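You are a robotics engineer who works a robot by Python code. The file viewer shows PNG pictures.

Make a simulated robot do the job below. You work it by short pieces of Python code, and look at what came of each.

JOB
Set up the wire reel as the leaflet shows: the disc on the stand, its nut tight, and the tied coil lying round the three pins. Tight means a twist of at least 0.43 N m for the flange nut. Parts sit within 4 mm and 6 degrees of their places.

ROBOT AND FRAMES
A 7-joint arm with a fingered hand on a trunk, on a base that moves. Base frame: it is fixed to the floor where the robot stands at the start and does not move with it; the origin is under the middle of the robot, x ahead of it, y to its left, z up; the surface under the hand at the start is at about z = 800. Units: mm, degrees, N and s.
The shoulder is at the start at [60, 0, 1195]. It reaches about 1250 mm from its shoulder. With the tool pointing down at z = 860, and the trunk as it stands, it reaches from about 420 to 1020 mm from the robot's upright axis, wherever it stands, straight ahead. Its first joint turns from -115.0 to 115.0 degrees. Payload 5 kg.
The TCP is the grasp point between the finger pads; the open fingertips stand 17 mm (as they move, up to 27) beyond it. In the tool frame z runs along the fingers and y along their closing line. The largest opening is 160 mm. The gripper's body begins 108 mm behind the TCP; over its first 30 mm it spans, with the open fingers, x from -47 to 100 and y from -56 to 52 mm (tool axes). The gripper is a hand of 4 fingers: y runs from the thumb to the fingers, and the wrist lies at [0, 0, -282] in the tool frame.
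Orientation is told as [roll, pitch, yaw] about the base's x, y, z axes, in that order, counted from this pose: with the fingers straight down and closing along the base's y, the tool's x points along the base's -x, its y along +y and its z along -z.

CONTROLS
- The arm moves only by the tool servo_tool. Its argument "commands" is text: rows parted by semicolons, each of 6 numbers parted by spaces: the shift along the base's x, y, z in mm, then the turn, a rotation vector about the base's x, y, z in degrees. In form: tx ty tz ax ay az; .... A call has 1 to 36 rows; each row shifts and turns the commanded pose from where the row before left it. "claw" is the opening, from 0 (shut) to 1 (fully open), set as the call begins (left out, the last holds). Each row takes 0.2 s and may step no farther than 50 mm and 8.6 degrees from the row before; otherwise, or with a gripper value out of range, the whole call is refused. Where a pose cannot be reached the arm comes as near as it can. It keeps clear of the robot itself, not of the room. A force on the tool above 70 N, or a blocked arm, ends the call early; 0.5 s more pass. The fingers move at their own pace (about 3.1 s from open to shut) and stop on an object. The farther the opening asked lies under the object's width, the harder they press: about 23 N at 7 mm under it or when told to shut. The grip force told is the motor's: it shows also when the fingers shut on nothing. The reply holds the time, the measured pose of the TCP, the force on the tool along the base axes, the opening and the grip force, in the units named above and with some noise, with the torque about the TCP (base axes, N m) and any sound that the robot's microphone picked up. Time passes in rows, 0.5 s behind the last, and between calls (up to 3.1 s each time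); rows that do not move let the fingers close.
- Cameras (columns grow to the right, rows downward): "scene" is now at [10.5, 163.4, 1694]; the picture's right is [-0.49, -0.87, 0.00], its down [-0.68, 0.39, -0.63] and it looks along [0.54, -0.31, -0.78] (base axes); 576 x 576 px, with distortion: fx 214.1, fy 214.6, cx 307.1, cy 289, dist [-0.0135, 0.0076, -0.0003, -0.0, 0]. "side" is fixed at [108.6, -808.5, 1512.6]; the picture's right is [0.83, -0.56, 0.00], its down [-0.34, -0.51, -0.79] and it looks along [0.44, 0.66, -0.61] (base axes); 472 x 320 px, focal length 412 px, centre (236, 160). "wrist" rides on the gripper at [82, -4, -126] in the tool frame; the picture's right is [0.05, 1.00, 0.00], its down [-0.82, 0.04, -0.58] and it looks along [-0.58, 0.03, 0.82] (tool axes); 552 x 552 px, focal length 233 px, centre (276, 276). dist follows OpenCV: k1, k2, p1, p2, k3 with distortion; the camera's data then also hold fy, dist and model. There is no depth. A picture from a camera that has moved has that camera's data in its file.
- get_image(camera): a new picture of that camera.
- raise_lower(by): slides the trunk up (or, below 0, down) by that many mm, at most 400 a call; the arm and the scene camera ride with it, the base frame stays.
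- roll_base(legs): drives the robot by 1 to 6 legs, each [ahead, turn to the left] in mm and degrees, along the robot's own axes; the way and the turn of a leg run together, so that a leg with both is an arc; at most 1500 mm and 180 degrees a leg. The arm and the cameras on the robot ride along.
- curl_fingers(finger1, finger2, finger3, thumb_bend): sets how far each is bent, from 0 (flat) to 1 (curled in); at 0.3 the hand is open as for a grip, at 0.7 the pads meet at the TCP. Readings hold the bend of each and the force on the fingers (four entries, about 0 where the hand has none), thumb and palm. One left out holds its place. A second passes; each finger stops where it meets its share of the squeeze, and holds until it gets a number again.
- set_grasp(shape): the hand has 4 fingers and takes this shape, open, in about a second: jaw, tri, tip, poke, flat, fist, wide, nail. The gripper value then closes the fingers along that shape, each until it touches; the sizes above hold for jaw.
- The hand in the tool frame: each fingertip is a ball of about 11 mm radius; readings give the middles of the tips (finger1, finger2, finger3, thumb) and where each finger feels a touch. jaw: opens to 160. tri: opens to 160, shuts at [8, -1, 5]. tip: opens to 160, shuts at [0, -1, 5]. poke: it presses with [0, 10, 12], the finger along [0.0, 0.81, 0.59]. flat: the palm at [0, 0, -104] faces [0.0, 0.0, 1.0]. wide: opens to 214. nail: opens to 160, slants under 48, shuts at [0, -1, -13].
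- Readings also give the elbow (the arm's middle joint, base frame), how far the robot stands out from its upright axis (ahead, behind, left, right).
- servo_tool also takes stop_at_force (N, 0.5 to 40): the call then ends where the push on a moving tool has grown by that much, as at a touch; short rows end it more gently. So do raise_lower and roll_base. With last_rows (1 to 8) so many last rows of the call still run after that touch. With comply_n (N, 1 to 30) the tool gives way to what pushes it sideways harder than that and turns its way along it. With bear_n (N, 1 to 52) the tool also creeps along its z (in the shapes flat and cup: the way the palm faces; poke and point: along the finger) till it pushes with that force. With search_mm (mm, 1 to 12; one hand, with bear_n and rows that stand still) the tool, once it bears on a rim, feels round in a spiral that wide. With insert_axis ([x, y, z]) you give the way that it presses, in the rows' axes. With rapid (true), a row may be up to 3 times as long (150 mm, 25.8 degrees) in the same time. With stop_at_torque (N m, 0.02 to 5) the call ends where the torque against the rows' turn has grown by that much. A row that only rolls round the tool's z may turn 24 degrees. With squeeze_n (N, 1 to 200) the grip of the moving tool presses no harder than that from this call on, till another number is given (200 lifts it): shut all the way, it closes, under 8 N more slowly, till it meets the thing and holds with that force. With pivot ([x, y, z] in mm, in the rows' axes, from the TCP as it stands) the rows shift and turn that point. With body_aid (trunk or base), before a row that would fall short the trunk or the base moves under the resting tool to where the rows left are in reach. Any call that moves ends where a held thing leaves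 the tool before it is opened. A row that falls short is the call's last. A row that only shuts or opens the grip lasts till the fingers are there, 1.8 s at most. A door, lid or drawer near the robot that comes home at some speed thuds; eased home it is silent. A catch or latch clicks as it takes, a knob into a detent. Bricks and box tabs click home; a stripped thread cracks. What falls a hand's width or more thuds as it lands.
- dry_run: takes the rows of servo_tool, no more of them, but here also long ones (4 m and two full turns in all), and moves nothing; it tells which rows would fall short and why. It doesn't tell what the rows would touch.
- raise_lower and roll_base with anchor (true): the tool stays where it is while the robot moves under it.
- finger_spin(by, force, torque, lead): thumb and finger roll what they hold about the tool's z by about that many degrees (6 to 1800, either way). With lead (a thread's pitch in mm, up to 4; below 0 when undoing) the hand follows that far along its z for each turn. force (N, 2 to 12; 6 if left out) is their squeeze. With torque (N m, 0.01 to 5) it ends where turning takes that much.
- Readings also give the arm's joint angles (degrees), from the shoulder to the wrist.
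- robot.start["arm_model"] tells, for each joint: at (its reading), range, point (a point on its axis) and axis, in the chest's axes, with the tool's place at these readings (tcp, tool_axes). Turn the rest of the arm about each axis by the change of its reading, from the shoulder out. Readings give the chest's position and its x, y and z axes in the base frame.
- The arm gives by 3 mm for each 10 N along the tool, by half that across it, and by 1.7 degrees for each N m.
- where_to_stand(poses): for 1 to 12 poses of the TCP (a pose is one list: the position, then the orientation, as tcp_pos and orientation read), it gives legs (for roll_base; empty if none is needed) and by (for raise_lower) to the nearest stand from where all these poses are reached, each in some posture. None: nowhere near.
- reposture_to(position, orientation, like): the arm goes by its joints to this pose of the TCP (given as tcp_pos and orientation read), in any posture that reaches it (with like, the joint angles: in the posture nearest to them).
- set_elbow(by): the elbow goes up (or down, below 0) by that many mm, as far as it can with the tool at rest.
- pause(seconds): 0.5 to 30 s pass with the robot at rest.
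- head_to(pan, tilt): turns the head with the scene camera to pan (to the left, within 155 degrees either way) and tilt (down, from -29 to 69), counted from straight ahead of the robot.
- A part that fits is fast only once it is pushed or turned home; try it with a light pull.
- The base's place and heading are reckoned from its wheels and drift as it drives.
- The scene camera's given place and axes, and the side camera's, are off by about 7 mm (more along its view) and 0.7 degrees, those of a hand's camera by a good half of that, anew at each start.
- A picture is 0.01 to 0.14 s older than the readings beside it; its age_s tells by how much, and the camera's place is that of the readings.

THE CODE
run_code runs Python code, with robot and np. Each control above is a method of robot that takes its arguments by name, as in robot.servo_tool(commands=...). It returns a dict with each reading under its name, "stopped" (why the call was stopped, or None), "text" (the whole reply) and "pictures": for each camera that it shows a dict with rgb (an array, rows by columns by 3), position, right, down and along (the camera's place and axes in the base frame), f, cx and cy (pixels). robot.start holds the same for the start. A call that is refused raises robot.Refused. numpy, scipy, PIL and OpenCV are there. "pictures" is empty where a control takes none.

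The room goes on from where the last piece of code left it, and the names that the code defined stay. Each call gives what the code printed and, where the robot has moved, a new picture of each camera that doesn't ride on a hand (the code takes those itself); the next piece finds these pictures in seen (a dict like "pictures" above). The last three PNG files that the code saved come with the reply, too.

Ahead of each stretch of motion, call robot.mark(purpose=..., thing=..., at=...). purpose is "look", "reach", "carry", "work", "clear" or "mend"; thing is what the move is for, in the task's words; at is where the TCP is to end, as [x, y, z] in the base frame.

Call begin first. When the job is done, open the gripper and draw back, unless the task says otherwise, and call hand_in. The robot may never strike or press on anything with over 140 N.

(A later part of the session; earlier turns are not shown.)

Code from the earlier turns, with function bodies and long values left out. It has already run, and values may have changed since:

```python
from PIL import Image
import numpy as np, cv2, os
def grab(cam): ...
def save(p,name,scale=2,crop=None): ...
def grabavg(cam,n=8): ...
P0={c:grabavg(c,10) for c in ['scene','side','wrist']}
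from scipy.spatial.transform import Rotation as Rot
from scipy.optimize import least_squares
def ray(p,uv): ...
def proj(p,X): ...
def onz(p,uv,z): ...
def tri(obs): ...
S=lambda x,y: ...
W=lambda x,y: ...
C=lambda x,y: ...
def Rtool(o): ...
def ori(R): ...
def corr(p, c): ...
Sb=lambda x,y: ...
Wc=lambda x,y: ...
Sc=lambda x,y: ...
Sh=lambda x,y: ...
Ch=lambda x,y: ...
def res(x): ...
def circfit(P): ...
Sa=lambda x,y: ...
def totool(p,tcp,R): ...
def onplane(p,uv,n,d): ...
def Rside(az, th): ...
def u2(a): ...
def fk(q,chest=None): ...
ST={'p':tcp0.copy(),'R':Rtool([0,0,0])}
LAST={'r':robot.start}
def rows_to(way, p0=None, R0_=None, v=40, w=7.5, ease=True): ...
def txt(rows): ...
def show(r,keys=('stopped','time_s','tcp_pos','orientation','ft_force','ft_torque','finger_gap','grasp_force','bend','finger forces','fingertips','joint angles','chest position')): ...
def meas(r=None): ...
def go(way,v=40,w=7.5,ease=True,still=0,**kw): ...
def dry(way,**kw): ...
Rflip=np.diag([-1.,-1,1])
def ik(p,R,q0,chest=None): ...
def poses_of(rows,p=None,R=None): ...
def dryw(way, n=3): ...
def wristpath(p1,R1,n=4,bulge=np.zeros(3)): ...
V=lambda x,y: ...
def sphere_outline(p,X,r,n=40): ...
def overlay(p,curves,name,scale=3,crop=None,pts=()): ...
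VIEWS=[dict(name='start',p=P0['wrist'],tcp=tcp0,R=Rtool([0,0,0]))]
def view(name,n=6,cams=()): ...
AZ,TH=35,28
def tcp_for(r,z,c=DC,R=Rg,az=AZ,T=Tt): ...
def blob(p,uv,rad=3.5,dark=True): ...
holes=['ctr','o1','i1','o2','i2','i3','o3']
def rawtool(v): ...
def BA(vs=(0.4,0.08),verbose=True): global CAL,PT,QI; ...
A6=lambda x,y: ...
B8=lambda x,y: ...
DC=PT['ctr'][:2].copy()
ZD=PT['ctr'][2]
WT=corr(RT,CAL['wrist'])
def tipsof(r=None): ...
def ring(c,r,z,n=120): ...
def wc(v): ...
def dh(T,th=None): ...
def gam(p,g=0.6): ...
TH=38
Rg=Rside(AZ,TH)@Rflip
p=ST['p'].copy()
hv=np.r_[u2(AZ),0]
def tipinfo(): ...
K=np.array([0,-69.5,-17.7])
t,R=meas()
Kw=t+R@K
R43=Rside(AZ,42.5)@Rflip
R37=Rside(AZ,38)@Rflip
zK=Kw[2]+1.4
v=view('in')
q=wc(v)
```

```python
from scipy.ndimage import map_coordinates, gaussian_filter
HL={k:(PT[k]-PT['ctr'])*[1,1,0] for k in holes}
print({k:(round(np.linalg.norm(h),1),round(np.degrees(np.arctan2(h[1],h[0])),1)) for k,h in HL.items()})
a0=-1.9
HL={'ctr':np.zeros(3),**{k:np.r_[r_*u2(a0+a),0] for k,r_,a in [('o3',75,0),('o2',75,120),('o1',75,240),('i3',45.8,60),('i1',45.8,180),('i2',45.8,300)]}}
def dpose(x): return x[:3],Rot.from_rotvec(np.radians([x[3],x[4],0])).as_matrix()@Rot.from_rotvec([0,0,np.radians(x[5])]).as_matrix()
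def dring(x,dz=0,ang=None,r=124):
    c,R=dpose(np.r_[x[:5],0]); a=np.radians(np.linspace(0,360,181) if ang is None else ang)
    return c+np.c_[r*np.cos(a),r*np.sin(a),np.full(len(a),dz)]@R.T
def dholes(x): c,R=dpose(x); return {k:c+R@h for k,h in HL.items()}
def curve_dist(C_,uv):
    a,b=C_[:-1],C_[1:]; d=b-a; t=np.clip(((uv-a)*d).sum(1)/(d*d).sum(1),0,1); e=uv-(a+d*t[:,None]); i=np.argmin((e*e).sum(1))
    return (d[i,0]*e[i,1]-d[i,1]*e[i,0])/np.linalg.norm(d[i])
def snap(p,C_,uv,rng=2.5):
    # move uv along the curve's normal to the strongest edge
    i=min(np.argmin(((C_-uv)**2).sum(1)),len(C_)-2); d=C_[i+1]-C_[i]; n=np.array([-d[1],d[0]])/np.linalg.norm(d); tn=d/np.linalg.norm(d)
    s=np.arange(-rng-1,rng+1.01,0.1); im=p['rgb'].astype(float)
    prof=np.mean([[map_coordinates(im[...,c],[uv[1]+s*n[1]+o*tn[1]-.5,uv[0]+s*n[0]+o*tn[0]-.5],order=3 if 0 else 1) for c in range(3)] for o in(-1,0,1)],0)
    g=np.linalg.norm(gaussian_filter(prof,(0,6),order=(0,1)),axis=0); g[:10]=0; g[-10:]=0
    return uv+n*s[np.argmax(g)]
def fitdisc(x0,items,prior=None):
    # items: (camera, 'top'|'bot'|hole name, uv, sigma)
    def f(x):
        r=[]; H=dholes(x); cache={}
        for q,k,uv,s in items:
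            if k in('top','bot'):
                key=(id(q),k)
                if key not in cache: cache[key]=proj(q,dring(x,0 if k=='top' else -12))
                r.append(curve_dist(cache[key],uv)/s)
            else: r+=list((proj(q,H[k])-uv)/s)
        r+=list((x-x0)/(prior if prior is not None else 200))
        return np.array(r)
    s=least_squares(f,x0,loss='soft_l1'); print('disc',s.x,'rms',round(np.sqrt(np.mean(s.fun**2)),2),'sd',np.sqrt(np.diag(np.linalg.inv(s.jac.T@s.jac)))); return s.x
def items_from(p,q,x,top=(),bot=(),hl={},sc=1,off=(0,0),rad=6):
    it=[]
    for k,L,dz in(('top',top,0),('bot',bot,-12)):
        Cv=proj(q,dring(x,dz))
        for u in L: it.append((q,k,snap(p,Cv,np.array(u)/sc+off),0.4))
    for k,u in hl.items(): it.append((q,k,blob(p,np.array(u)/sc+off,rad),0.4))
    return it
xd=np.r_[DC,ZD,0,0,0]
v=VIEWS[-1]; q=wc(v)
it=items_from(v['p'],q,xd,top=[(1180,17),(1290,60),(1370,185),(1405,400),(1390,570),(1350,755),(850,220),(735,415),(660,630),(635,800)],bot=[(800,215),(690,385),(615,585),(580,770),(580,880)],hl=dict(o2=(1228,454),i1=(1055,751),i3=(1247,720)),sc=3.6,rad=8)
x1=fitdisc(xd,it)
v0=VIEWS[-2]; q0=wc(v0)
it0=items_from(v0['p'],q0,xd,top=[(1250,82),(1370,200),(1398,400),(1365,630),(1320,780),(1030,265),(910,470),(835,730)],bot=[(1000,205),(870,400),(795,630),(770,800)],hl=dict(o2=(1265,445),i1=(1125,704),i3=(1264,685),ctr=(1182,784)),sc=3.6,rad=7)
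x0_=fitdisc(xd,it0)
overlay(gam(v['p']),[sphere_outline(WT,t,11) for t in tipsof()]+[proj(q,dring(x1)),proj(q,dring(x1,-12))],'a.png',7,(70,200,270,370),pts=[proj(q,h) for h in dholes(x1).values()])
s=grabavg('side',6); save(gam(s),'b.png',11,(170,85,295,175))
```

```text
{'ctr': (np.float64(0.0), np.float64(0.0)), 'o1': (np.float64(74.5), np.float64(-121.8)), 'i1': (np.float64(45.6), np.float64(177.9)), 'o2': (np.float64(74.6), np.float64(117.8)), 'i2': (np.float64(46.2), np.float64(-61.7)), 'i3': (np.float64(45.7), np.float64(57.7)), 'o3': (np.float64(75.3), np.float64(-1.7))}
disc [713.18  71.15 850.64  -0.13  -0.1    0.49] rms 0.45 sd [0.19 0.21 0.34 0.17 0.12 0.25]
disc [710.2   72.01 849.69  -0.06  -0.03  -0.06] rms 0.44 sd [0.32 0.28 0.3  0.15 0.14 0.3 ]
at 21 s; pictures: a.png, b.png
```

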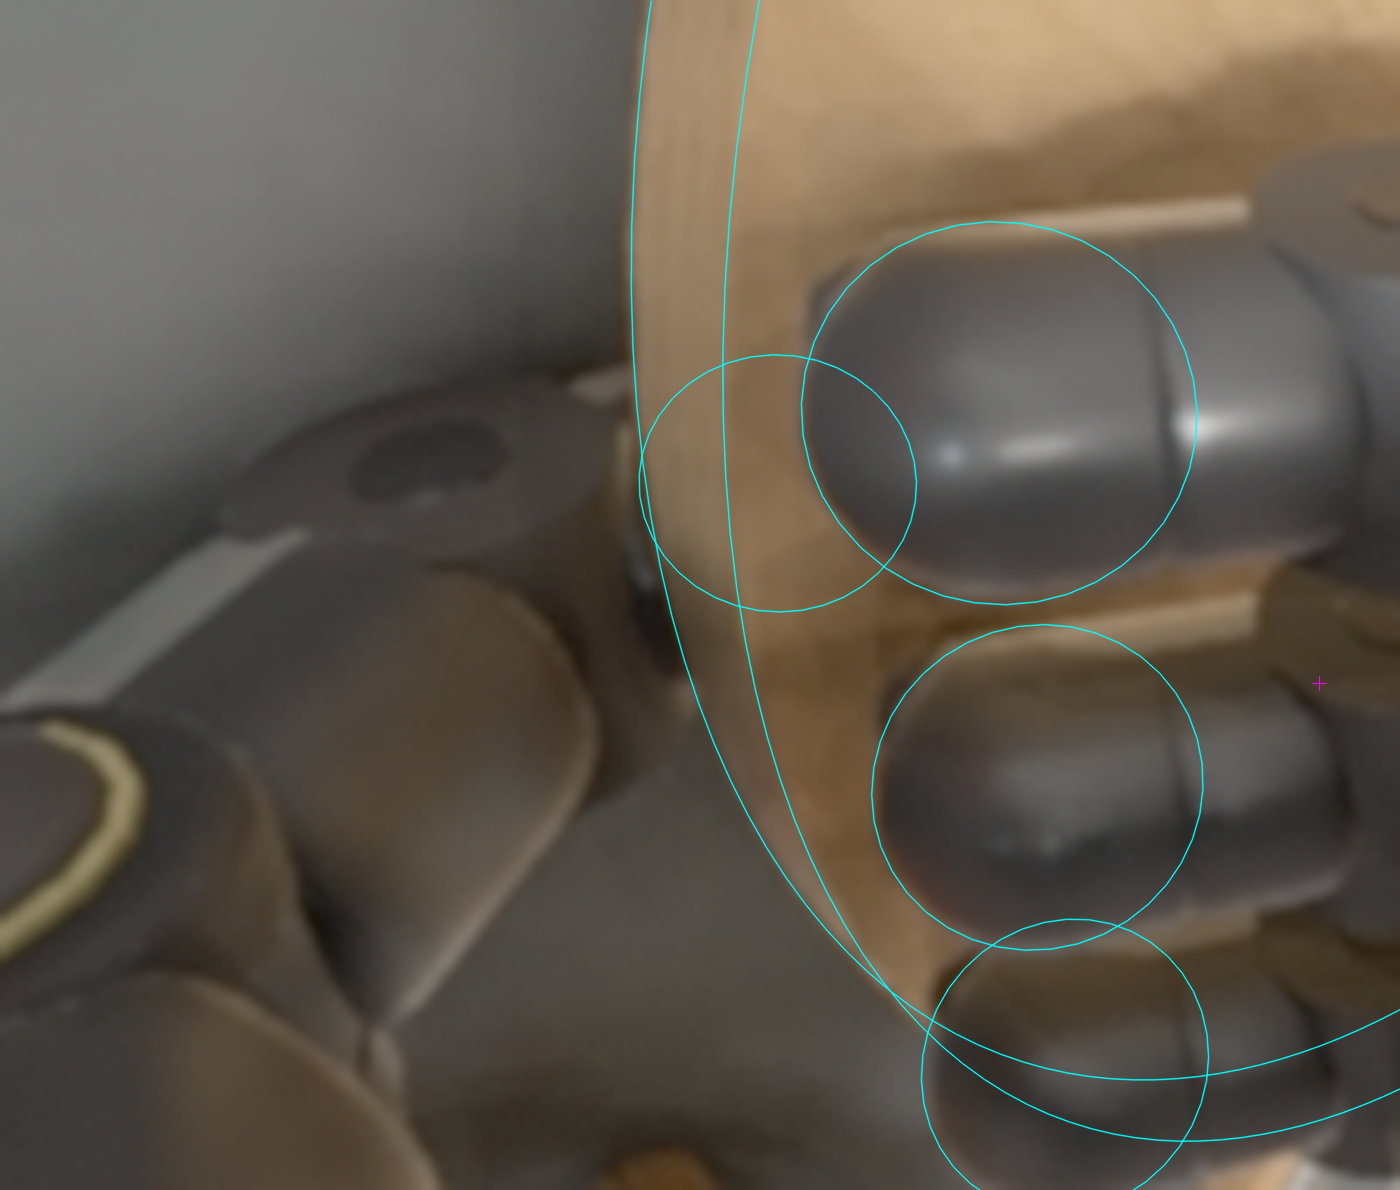

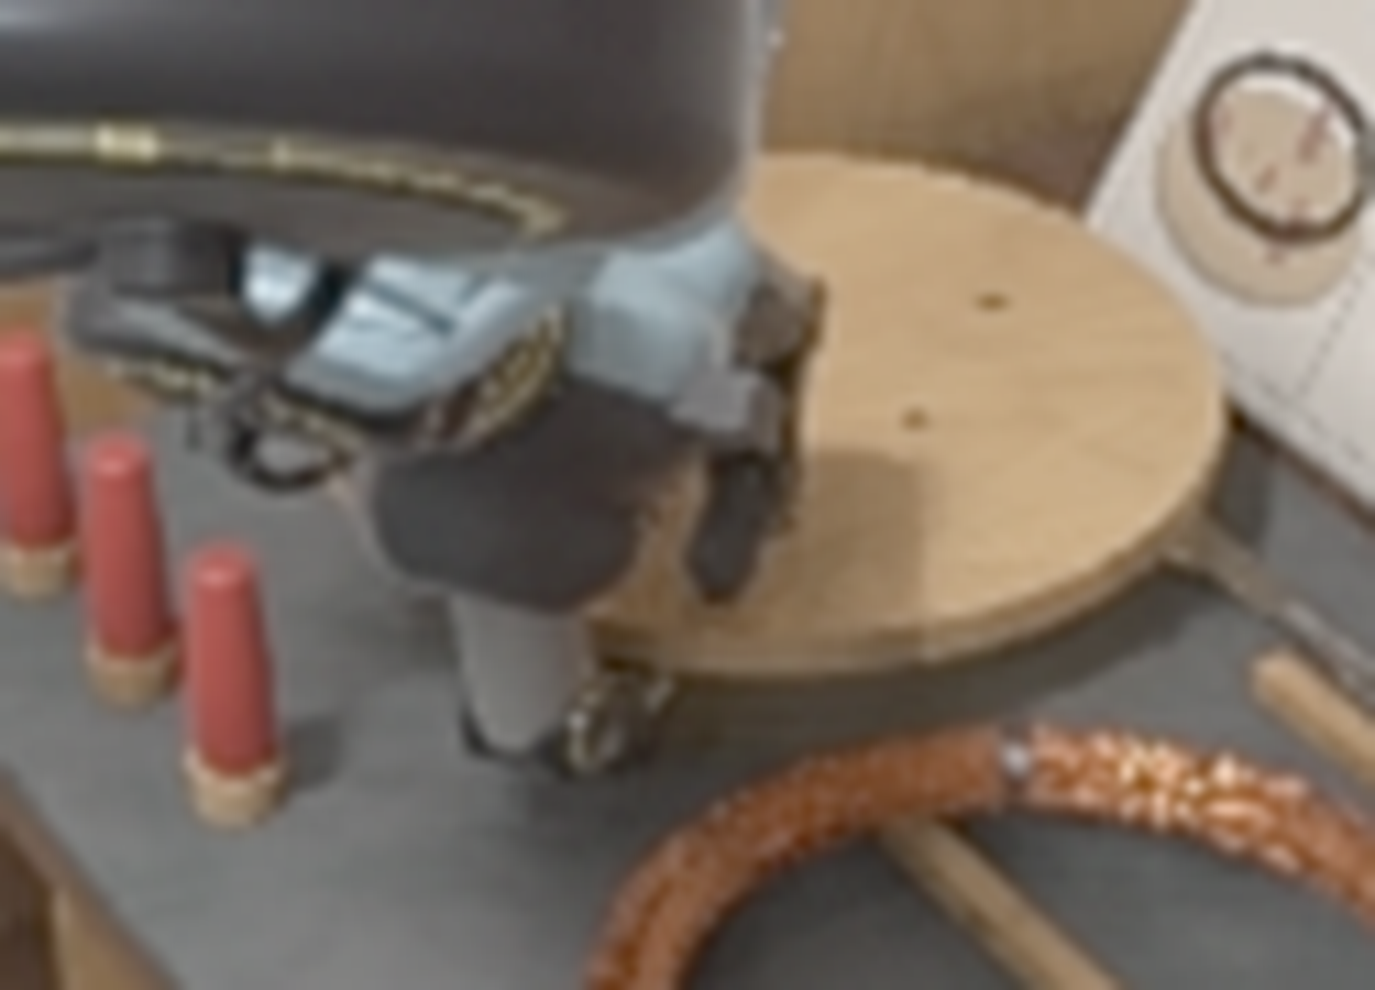

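```python
DCn=x1[:2].copy(); xd=x1
t,R=meas(); Kw=t+R@K; rK=np.linalg.norm(Kw[:2]-DCn); print(Kw,rK)
Rt=lambda th,az=AZ:Rside(az,th)@Rflip
zK=Kw[2]+1.3
go([(tcp_for(rK-2,zK,DCn,Rt(42),AZ,K),Rt(42)),(tcp_for(123,zK,DCn,Rt(40),AZ,K),Rt(40)),(tcp_for(115,zK+0.3,DCn,Rt(31),AZ,K),Rt(31))],v=4,w=2,stop_at_force=10)
DC=DCn; tipinfo(); print(dh(tipsof(),31))
v=view('in2'); q=wc(v)
overlay(gam(v['p']),[sphere_outline(WT,t,11) for t in tipsof()]+[proj(q,dring(xd)),proj(q,dring(xd,-12))],'a.png',3.6,(0,0,420,400),pts=[proj(q,h) for h in dholes(xd).values()])
```

```text
[603.76  -3.65 821.8 ] 132.54258721984738
stopped: None | time_s: 23.8 | tcp_pos: [660.8, 34.3, 873.5] | orientation: [58.8, -0.1, -54.8] | ft_force: [1.4, 0.6, -0.9] | ft_torque: [0.04, -0.02, -0.01] | finger_gap: 38.8 | grasp_force: 1.0 | bend: [0.93, 0.93, 0.93, 0.43] | finger forces: [0.0, 0.0, 0.1, 0.0, 1.6, 0.0] | fingertips: [[30.0, -23.2, -37.2], [0.1, -23.8, -36.8], [-29.5, -24.2, -37.3], [0.1, -50.6, -0.9]] | joint angles: [71.1, 83.1, 59.9, 134.6, 1.3, -27.3, -93.6] | chest position: [1.1, 0.5, 1195.5]
  extra {'touch': [None, None, None, [-0.4, -39.9, -8.4]], "joints allow a turn about the tool's z of": [90.0, -240.0]}
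tips world [[607.7, 33.5, 872.9], [624.9, 9.1, 872.2], [641.5, -15.4, 872.2], [638.7, 18.8, 830.7]] r [111.99 107.85 112.4   91.02]
[[  0.73 -43.84]
 [  1.45 -43.8 ]
 [  1.53 -44.44]
 [ 42.91 -26.83]]
at 24 s; pictures: scene, side, a.png
```

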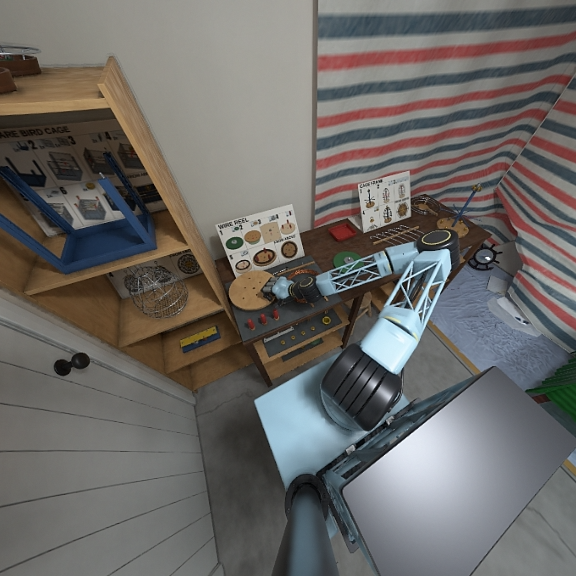

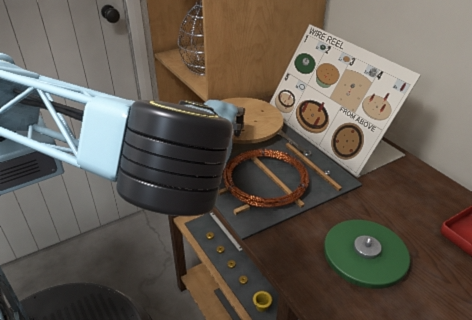

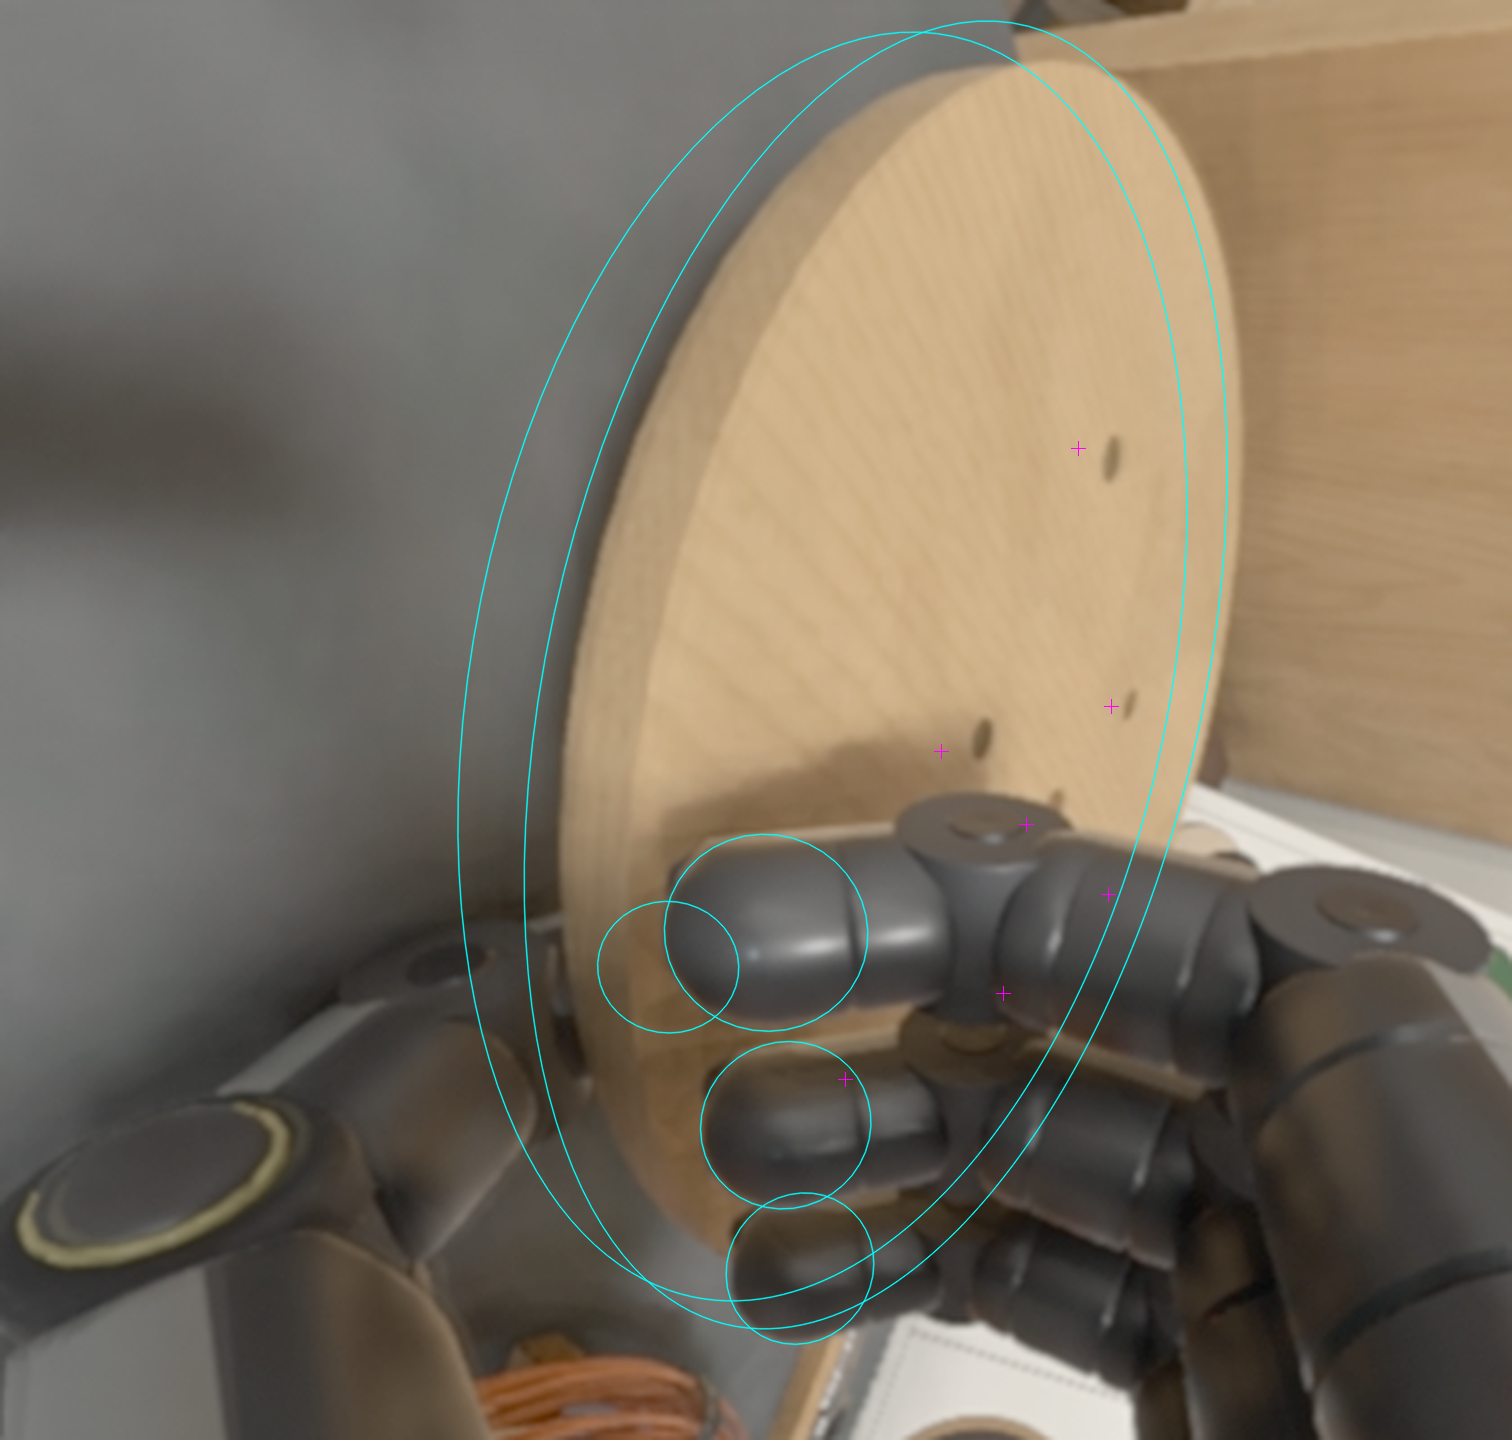

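```python
s=grabavg('side',6); sc_=grabavg('scene',6)
def pair(a,b,crop,name,scale):
    A=Image.fromarray(a['rgb']).crop(crop); B=Image.fromarray(b['rgb']).crop(crop)
    w,h=int(A.width*scale),int(A.height*scale); A=A.resize((w,h),Image.LANCZOS); B=B.resize((w,h),Image.LANCZOS)
    im=Image.new('RGB',(w,2*h)); im.paste(A,(0,0)); im.paste(B,(0,h)); im.save(name)
def blend(a,b,crop,name,scale):
    g=np.stack([a['rgb'].mean(2),b['rgb'].mean(2),b['rgb'].mean(2)],-1); g=255*(g/255)**0.7; save(g,name,scale,crop)
blend(P0['side'],s,(180,70,430,300),'a.png',6); blend(P0['scene'],sc_,(210,225,380,375),'b.png',8)
pair(P0['side'],s,(190,85,380,250),'c.png',4.5)
print(LAST['r']['text'])
```

```text
time_s: 23.8
tcp_pos: [660.8, 34.3, 873.5]
orientation: [58.8, -0.1, -54.8]
ft_force: [1.4, 0.6, -0.9]
ft_torque: [0.04, -0.02, -0.01]
finger_gap: 38.8
grasp_force: 1.0
shape: fingers
bend: [0.93, 0.93, 0.93, 0.43]
finger forces: [0.0, 0.0, 0.1, 0.0, 1.6, 0.0]
fingertips: [[30.0, -23.2, -37.2], [0.1, -23.8, -36.8], [-29.5, -24.2, -37.3], [0.1, -50.6, -0.9]]
touch: [-, -, -, [-0.4, -39.9, -8.4]]
joint angles: [71.1, 83.1, 59.9, 134.6, 1.3, -27.3, -93.6]
elbow: [257.5, -459.8, 1234.6]
joints allow a turn about the tool's z of: [90.0, -240.0]
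trunk travel left (down, up): [-550.0, 440.0]
robot x, y, heading: [0.6, -0.3, 0.0]
stands out: [683.0, 310.0, 350.0, 550.0]
chest position: [1.1, 0.5, 1195.5]
chest axes: [[1.0, 0.0002, 0.0], [-0.0002, 1.0, 0.0002], [0.0, -0.0002, 1.0]]
head pan, tilt: [-29.6, 51.2]
at 24 s; pictures: a.png, b.png, c.png
```

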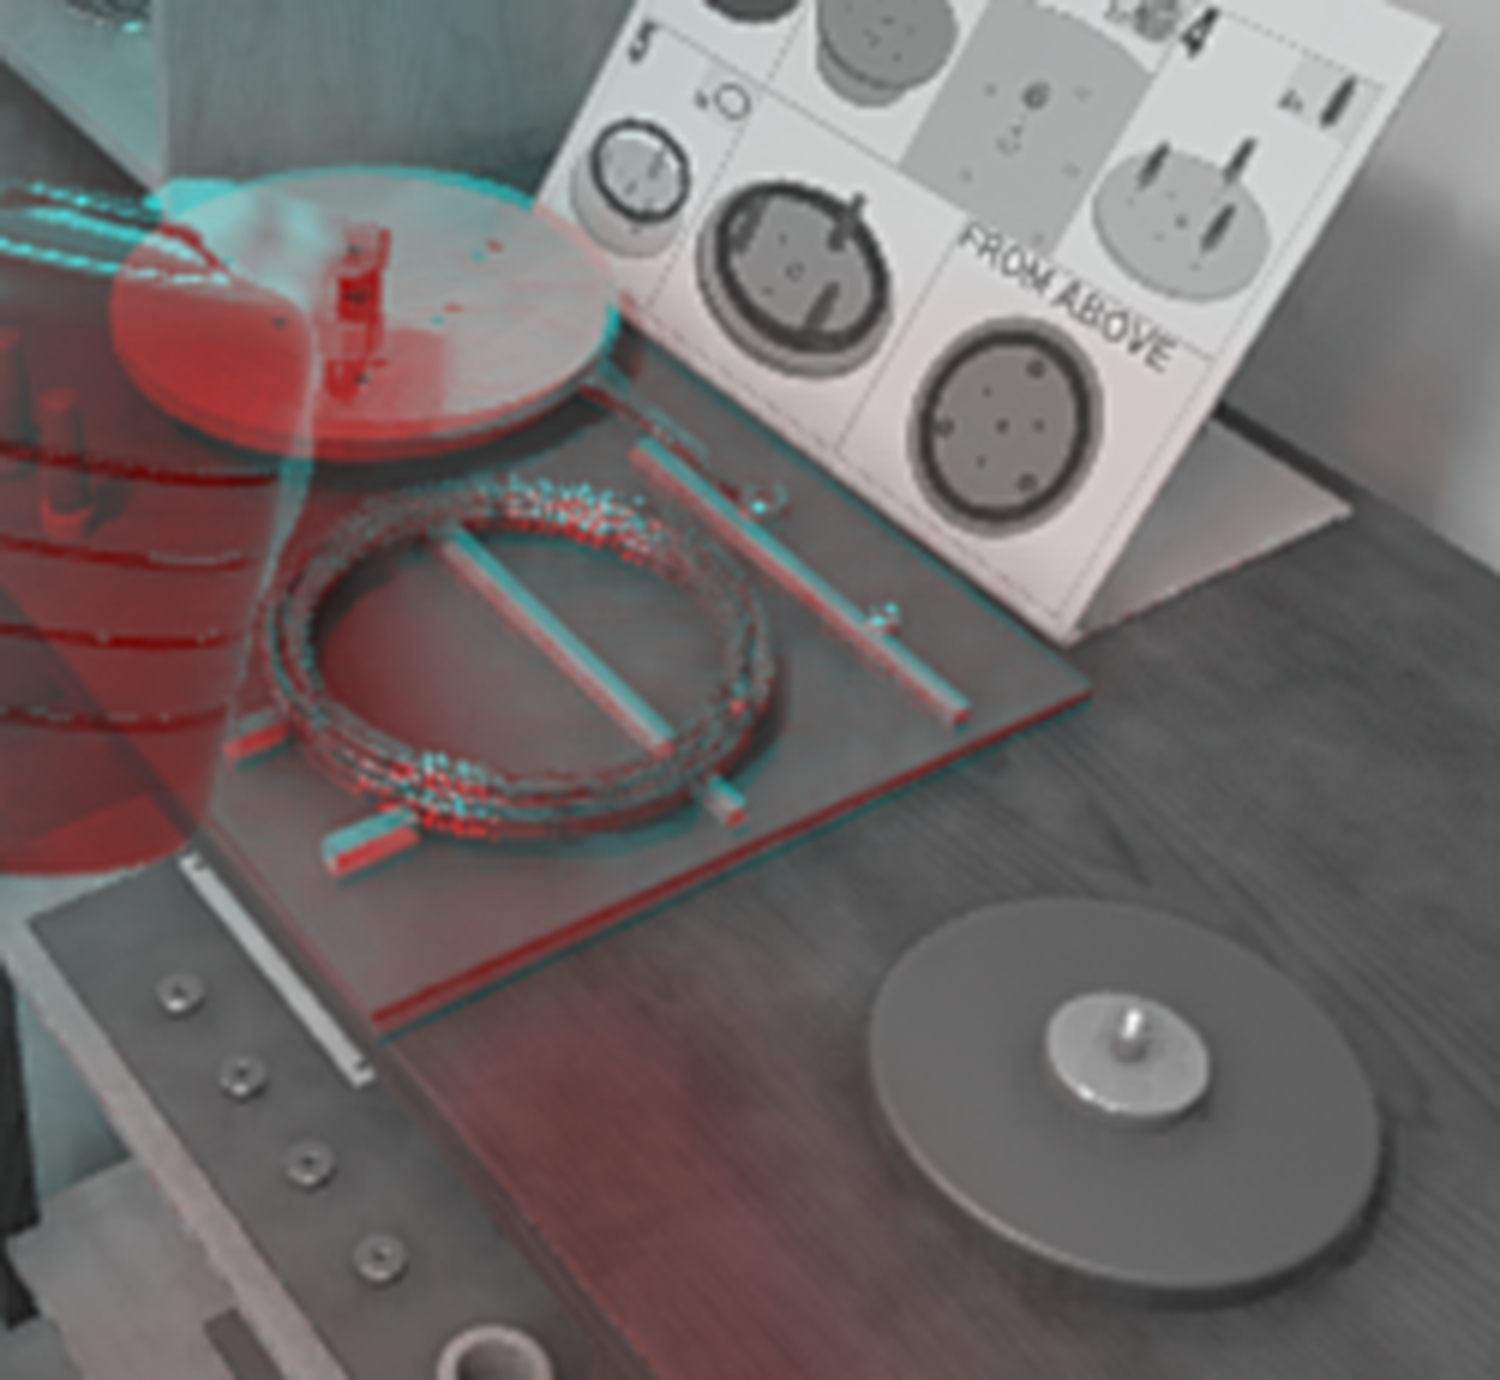

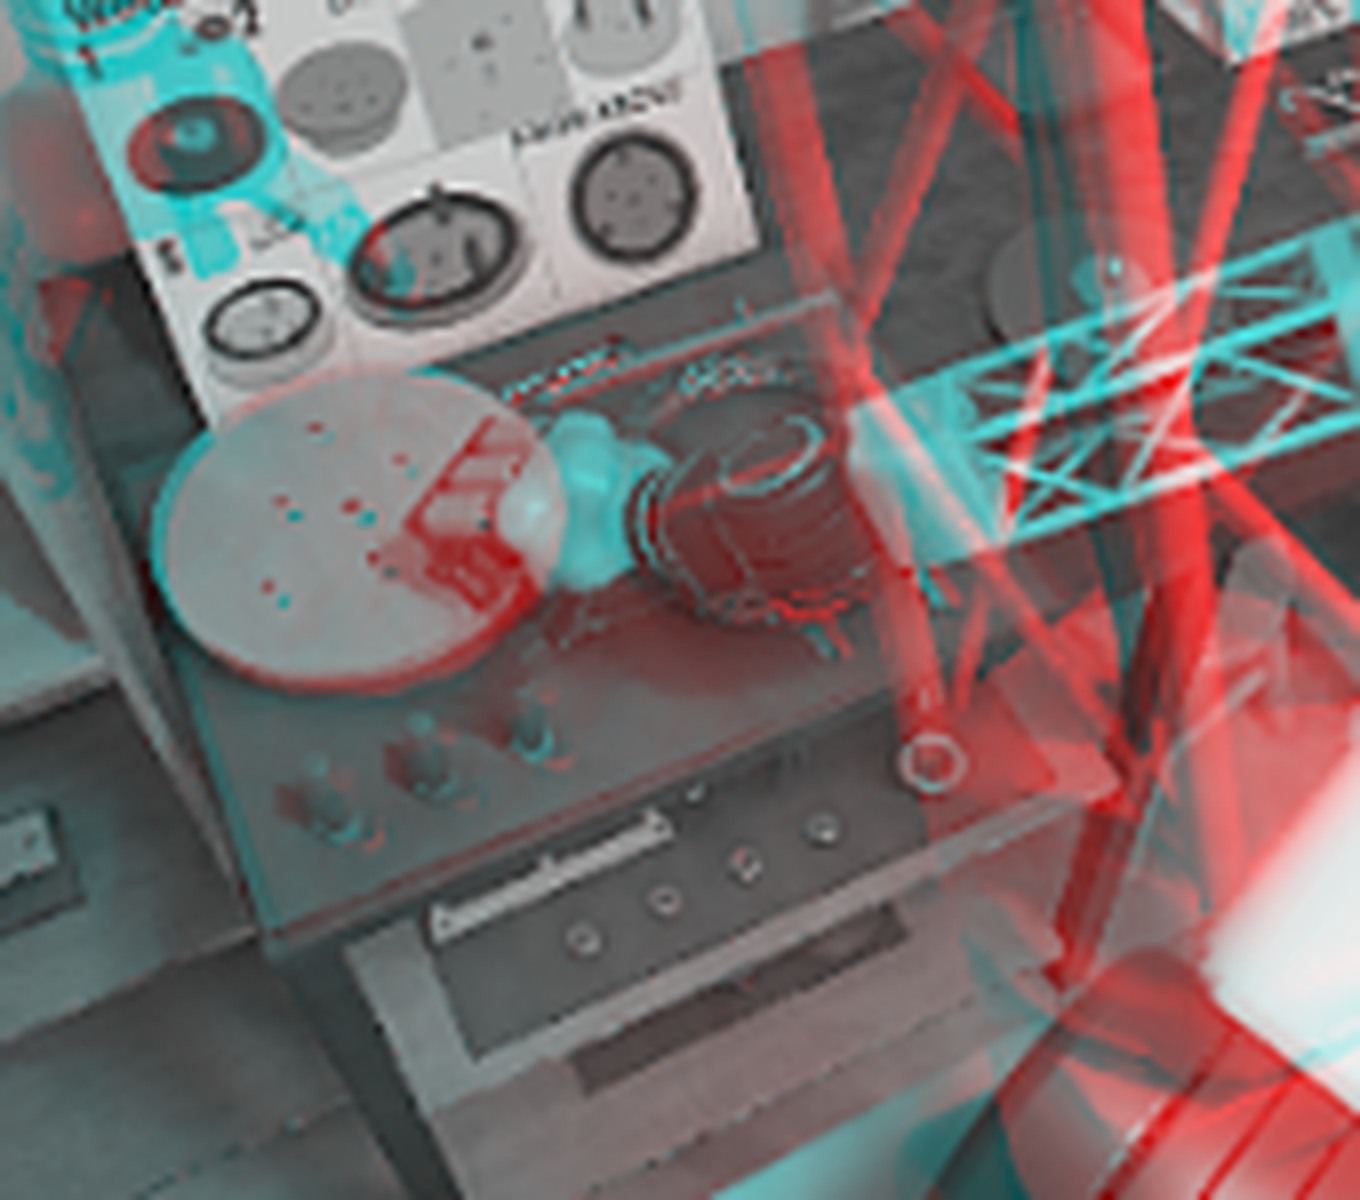

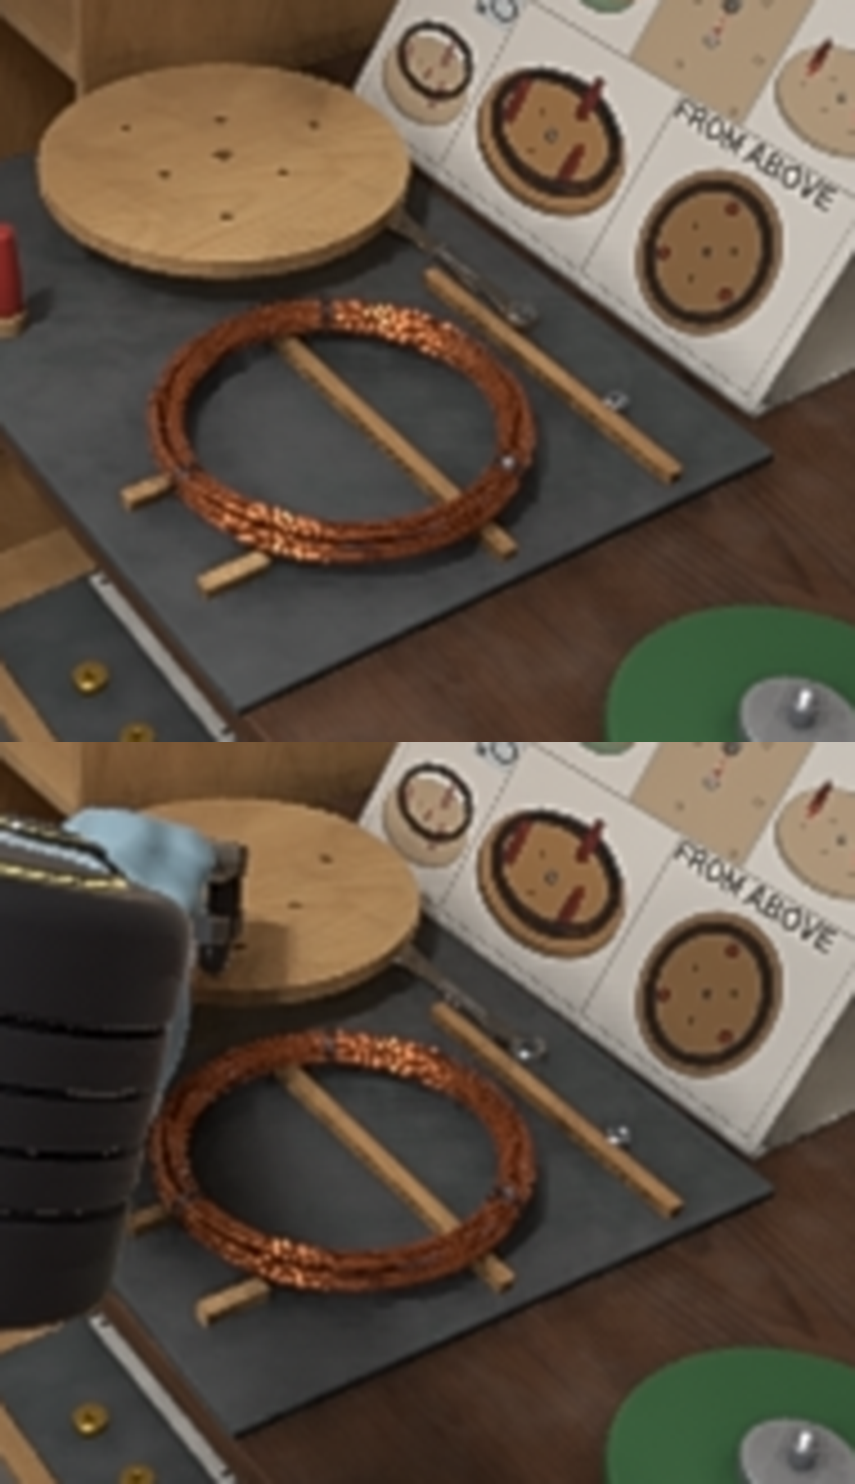

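```python
v=VIEWS[-1]; q=wc(v)
xg=xd+[8,8,0,0,0,0]
it=items_from(v['p'],q,xg,top=[(1055,61),(1150,110),(1220,240),(1241,430),(1232,600),(1205,750),(800,275),(700,460),(650,650),(632,790)],bot=[(760,215),(650,400),(585,600),(562,780),(560,880)],hl=dict(o2=(1112,459),i1=(982,738),i3=(1130,704)),sc=3.6,rad=7)
x2=fitdisc(xg,it); xd=x2; DC=x2[:2].copy()
t,R=meas(); c,Rd=dpose(x2); w=t+tipsof()@R.T; L=(w-c)@Rd; print('tips in disc frame: r',np.linalg.norm(L[:,:2],axis=1),'z',L[:,2])
print('lateral offset of centre',(c-t)@R[:,0])
overlay(gam(v['p']),[sphere_outline(WT,t,r_) for t,r_ in zip(tipsof(),[11,11,11,13])]+[proj(q,dring(xd)),proj(q,dring(xd,-12))],'a.png',3.6,(0,0,420,400),pts=[proj(q,h) for h in dholes(xd).values()])
```

```text
disc [722.93  76.4  852.05  -0.     0.63  -0.15] rms 0.54 sd [0.28 0.27 0.35 0.16 0.12 0.3 ]
tips in disc frame: r [123.16 119.03 122.88 101.83] z [ 19.56  19.08  19.23 -22.29]
lateral offset of centre -1.3762682950932439
at 24 s; pictures: a.png
```

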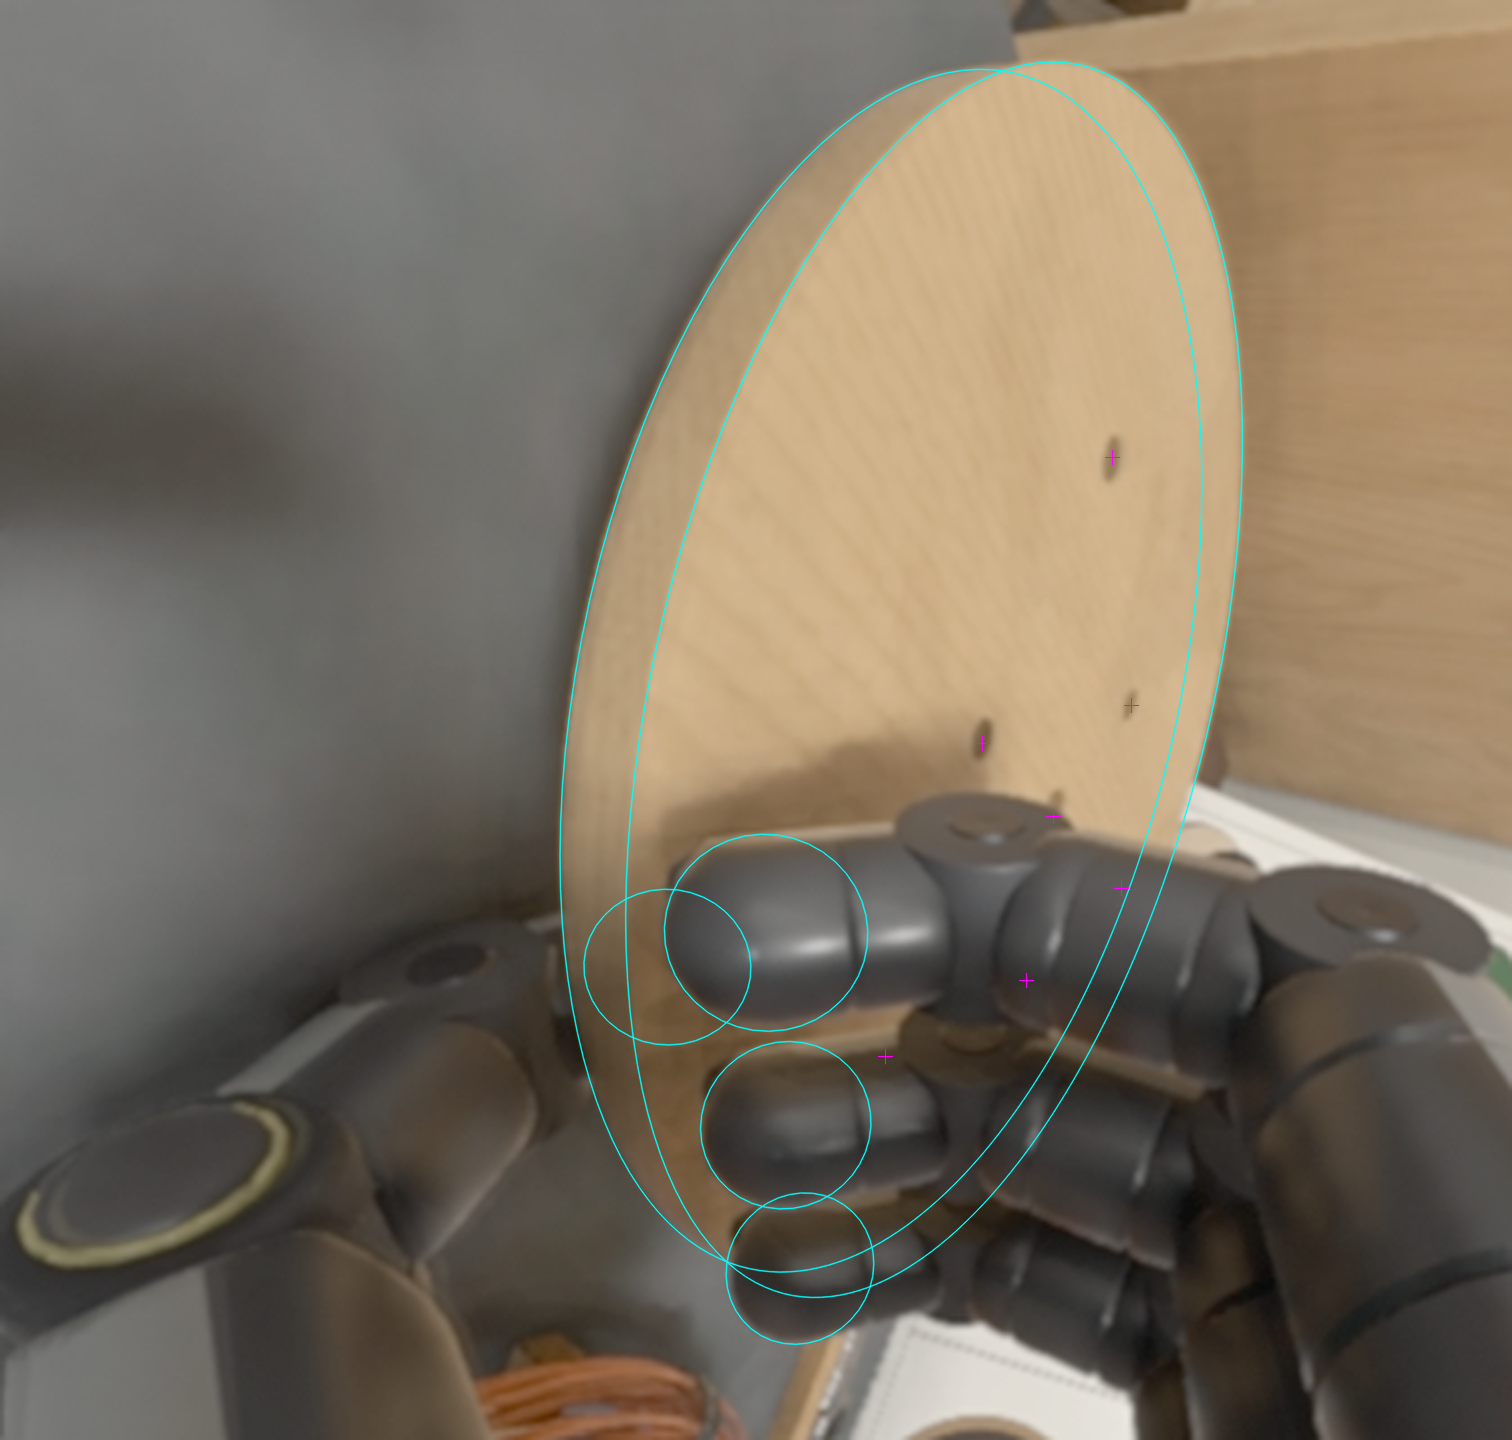

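```python
def stretch(p,lo,hi):
    p=dict(p); p['rgb']=np.clip((p['rgb'].astype(float)-lo)/(hi-lo)*255,0,255).astype(np.uint8); return p
save(stretch(P0['side'],10,110),'a.png',12,(185,115,300,165))
save(stretch(VIEWS[2]['p'],10,120),'b.png',5,(150,20,330,260))
save(stretch(P0['scene'],10,120),'c.png',14,(222,280,292,330))
def hc(v=None):
    # the wrist camera placed by the hand's own reading
    v=v or VIEWS[-1]; q=dict(v['p']); q['position']=v['tcp']+v['R']@WT['position']
    for k in ['right','down','along']: q[k]=v['R']@WT[k]
    return q
for v in VIEWS: print(v['name'],rawtool(v)['position'],rawtool(v)['along']*100,rawtool(v)['right']*100)
v=VIEWS[-1]; q=hc(v); it=[(q,)+i[1:] for i in it]; x2=fitdisc(xd,it)
t,R=meas(); c,Rd=dpose(x2); w=t+tipsof()@R.T; L=(w-c)@Rd; print('tips in disc frame: r',np.linalg.norm(L[:,:2],axis=1),'z',L[:,2])
```

```text
start [  81.5   -6.4 -125.8] [-57.67   2.91  81.65] [ 5.12 99.86  0.05]
pre [  81.06   -5.27 -125.48] [-57.74   2.91  81.59] [ 5.13 99.87  0.08]
pre2 [  81.28   -5.71 -126.93] [-57.67   3.04  81.64] [ 5.1  99.88 -0.11]
pre3 [  81.34   -5.74 -127.01] [-57.66   3.04  81.64] [ 5.12 99.87 -0.09]
pre4 [  79.77   -5.29 -125.36] [-57.82   2.72  81.54] [ 5.16 99.86  0.32]
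pre5 [  78.21   -4.63 -125.15] [-57.64   2.76  81.67] [ 5.03 99.87  0.17]
in [  80.05   -5.35 -124.98] [-57.58   2.79  81.71] [ 5.34 99.85  0.37]
in [  79.68   -4.29 -125.18] [-57.65   2.99  81.64] [ 5.25 99.86  0.07]
in2 [  81.9    -5.13 -125.12] [-57.71   3.31  81.61] [ 5.26 99.86 -0.33]
disc [721.83  75.22 850.48  -0.06   0.86  -0.16] rms 0.54 sd [0.27 0.27 0.35 0.16 0.12 0.3 ]
tips in disc frame: r [121.82 117.55 121.35 100.19] z [ 20.64  20.21  20.4  -21.09]
at 24 s; pictures: a.png, b.png, c.png
```

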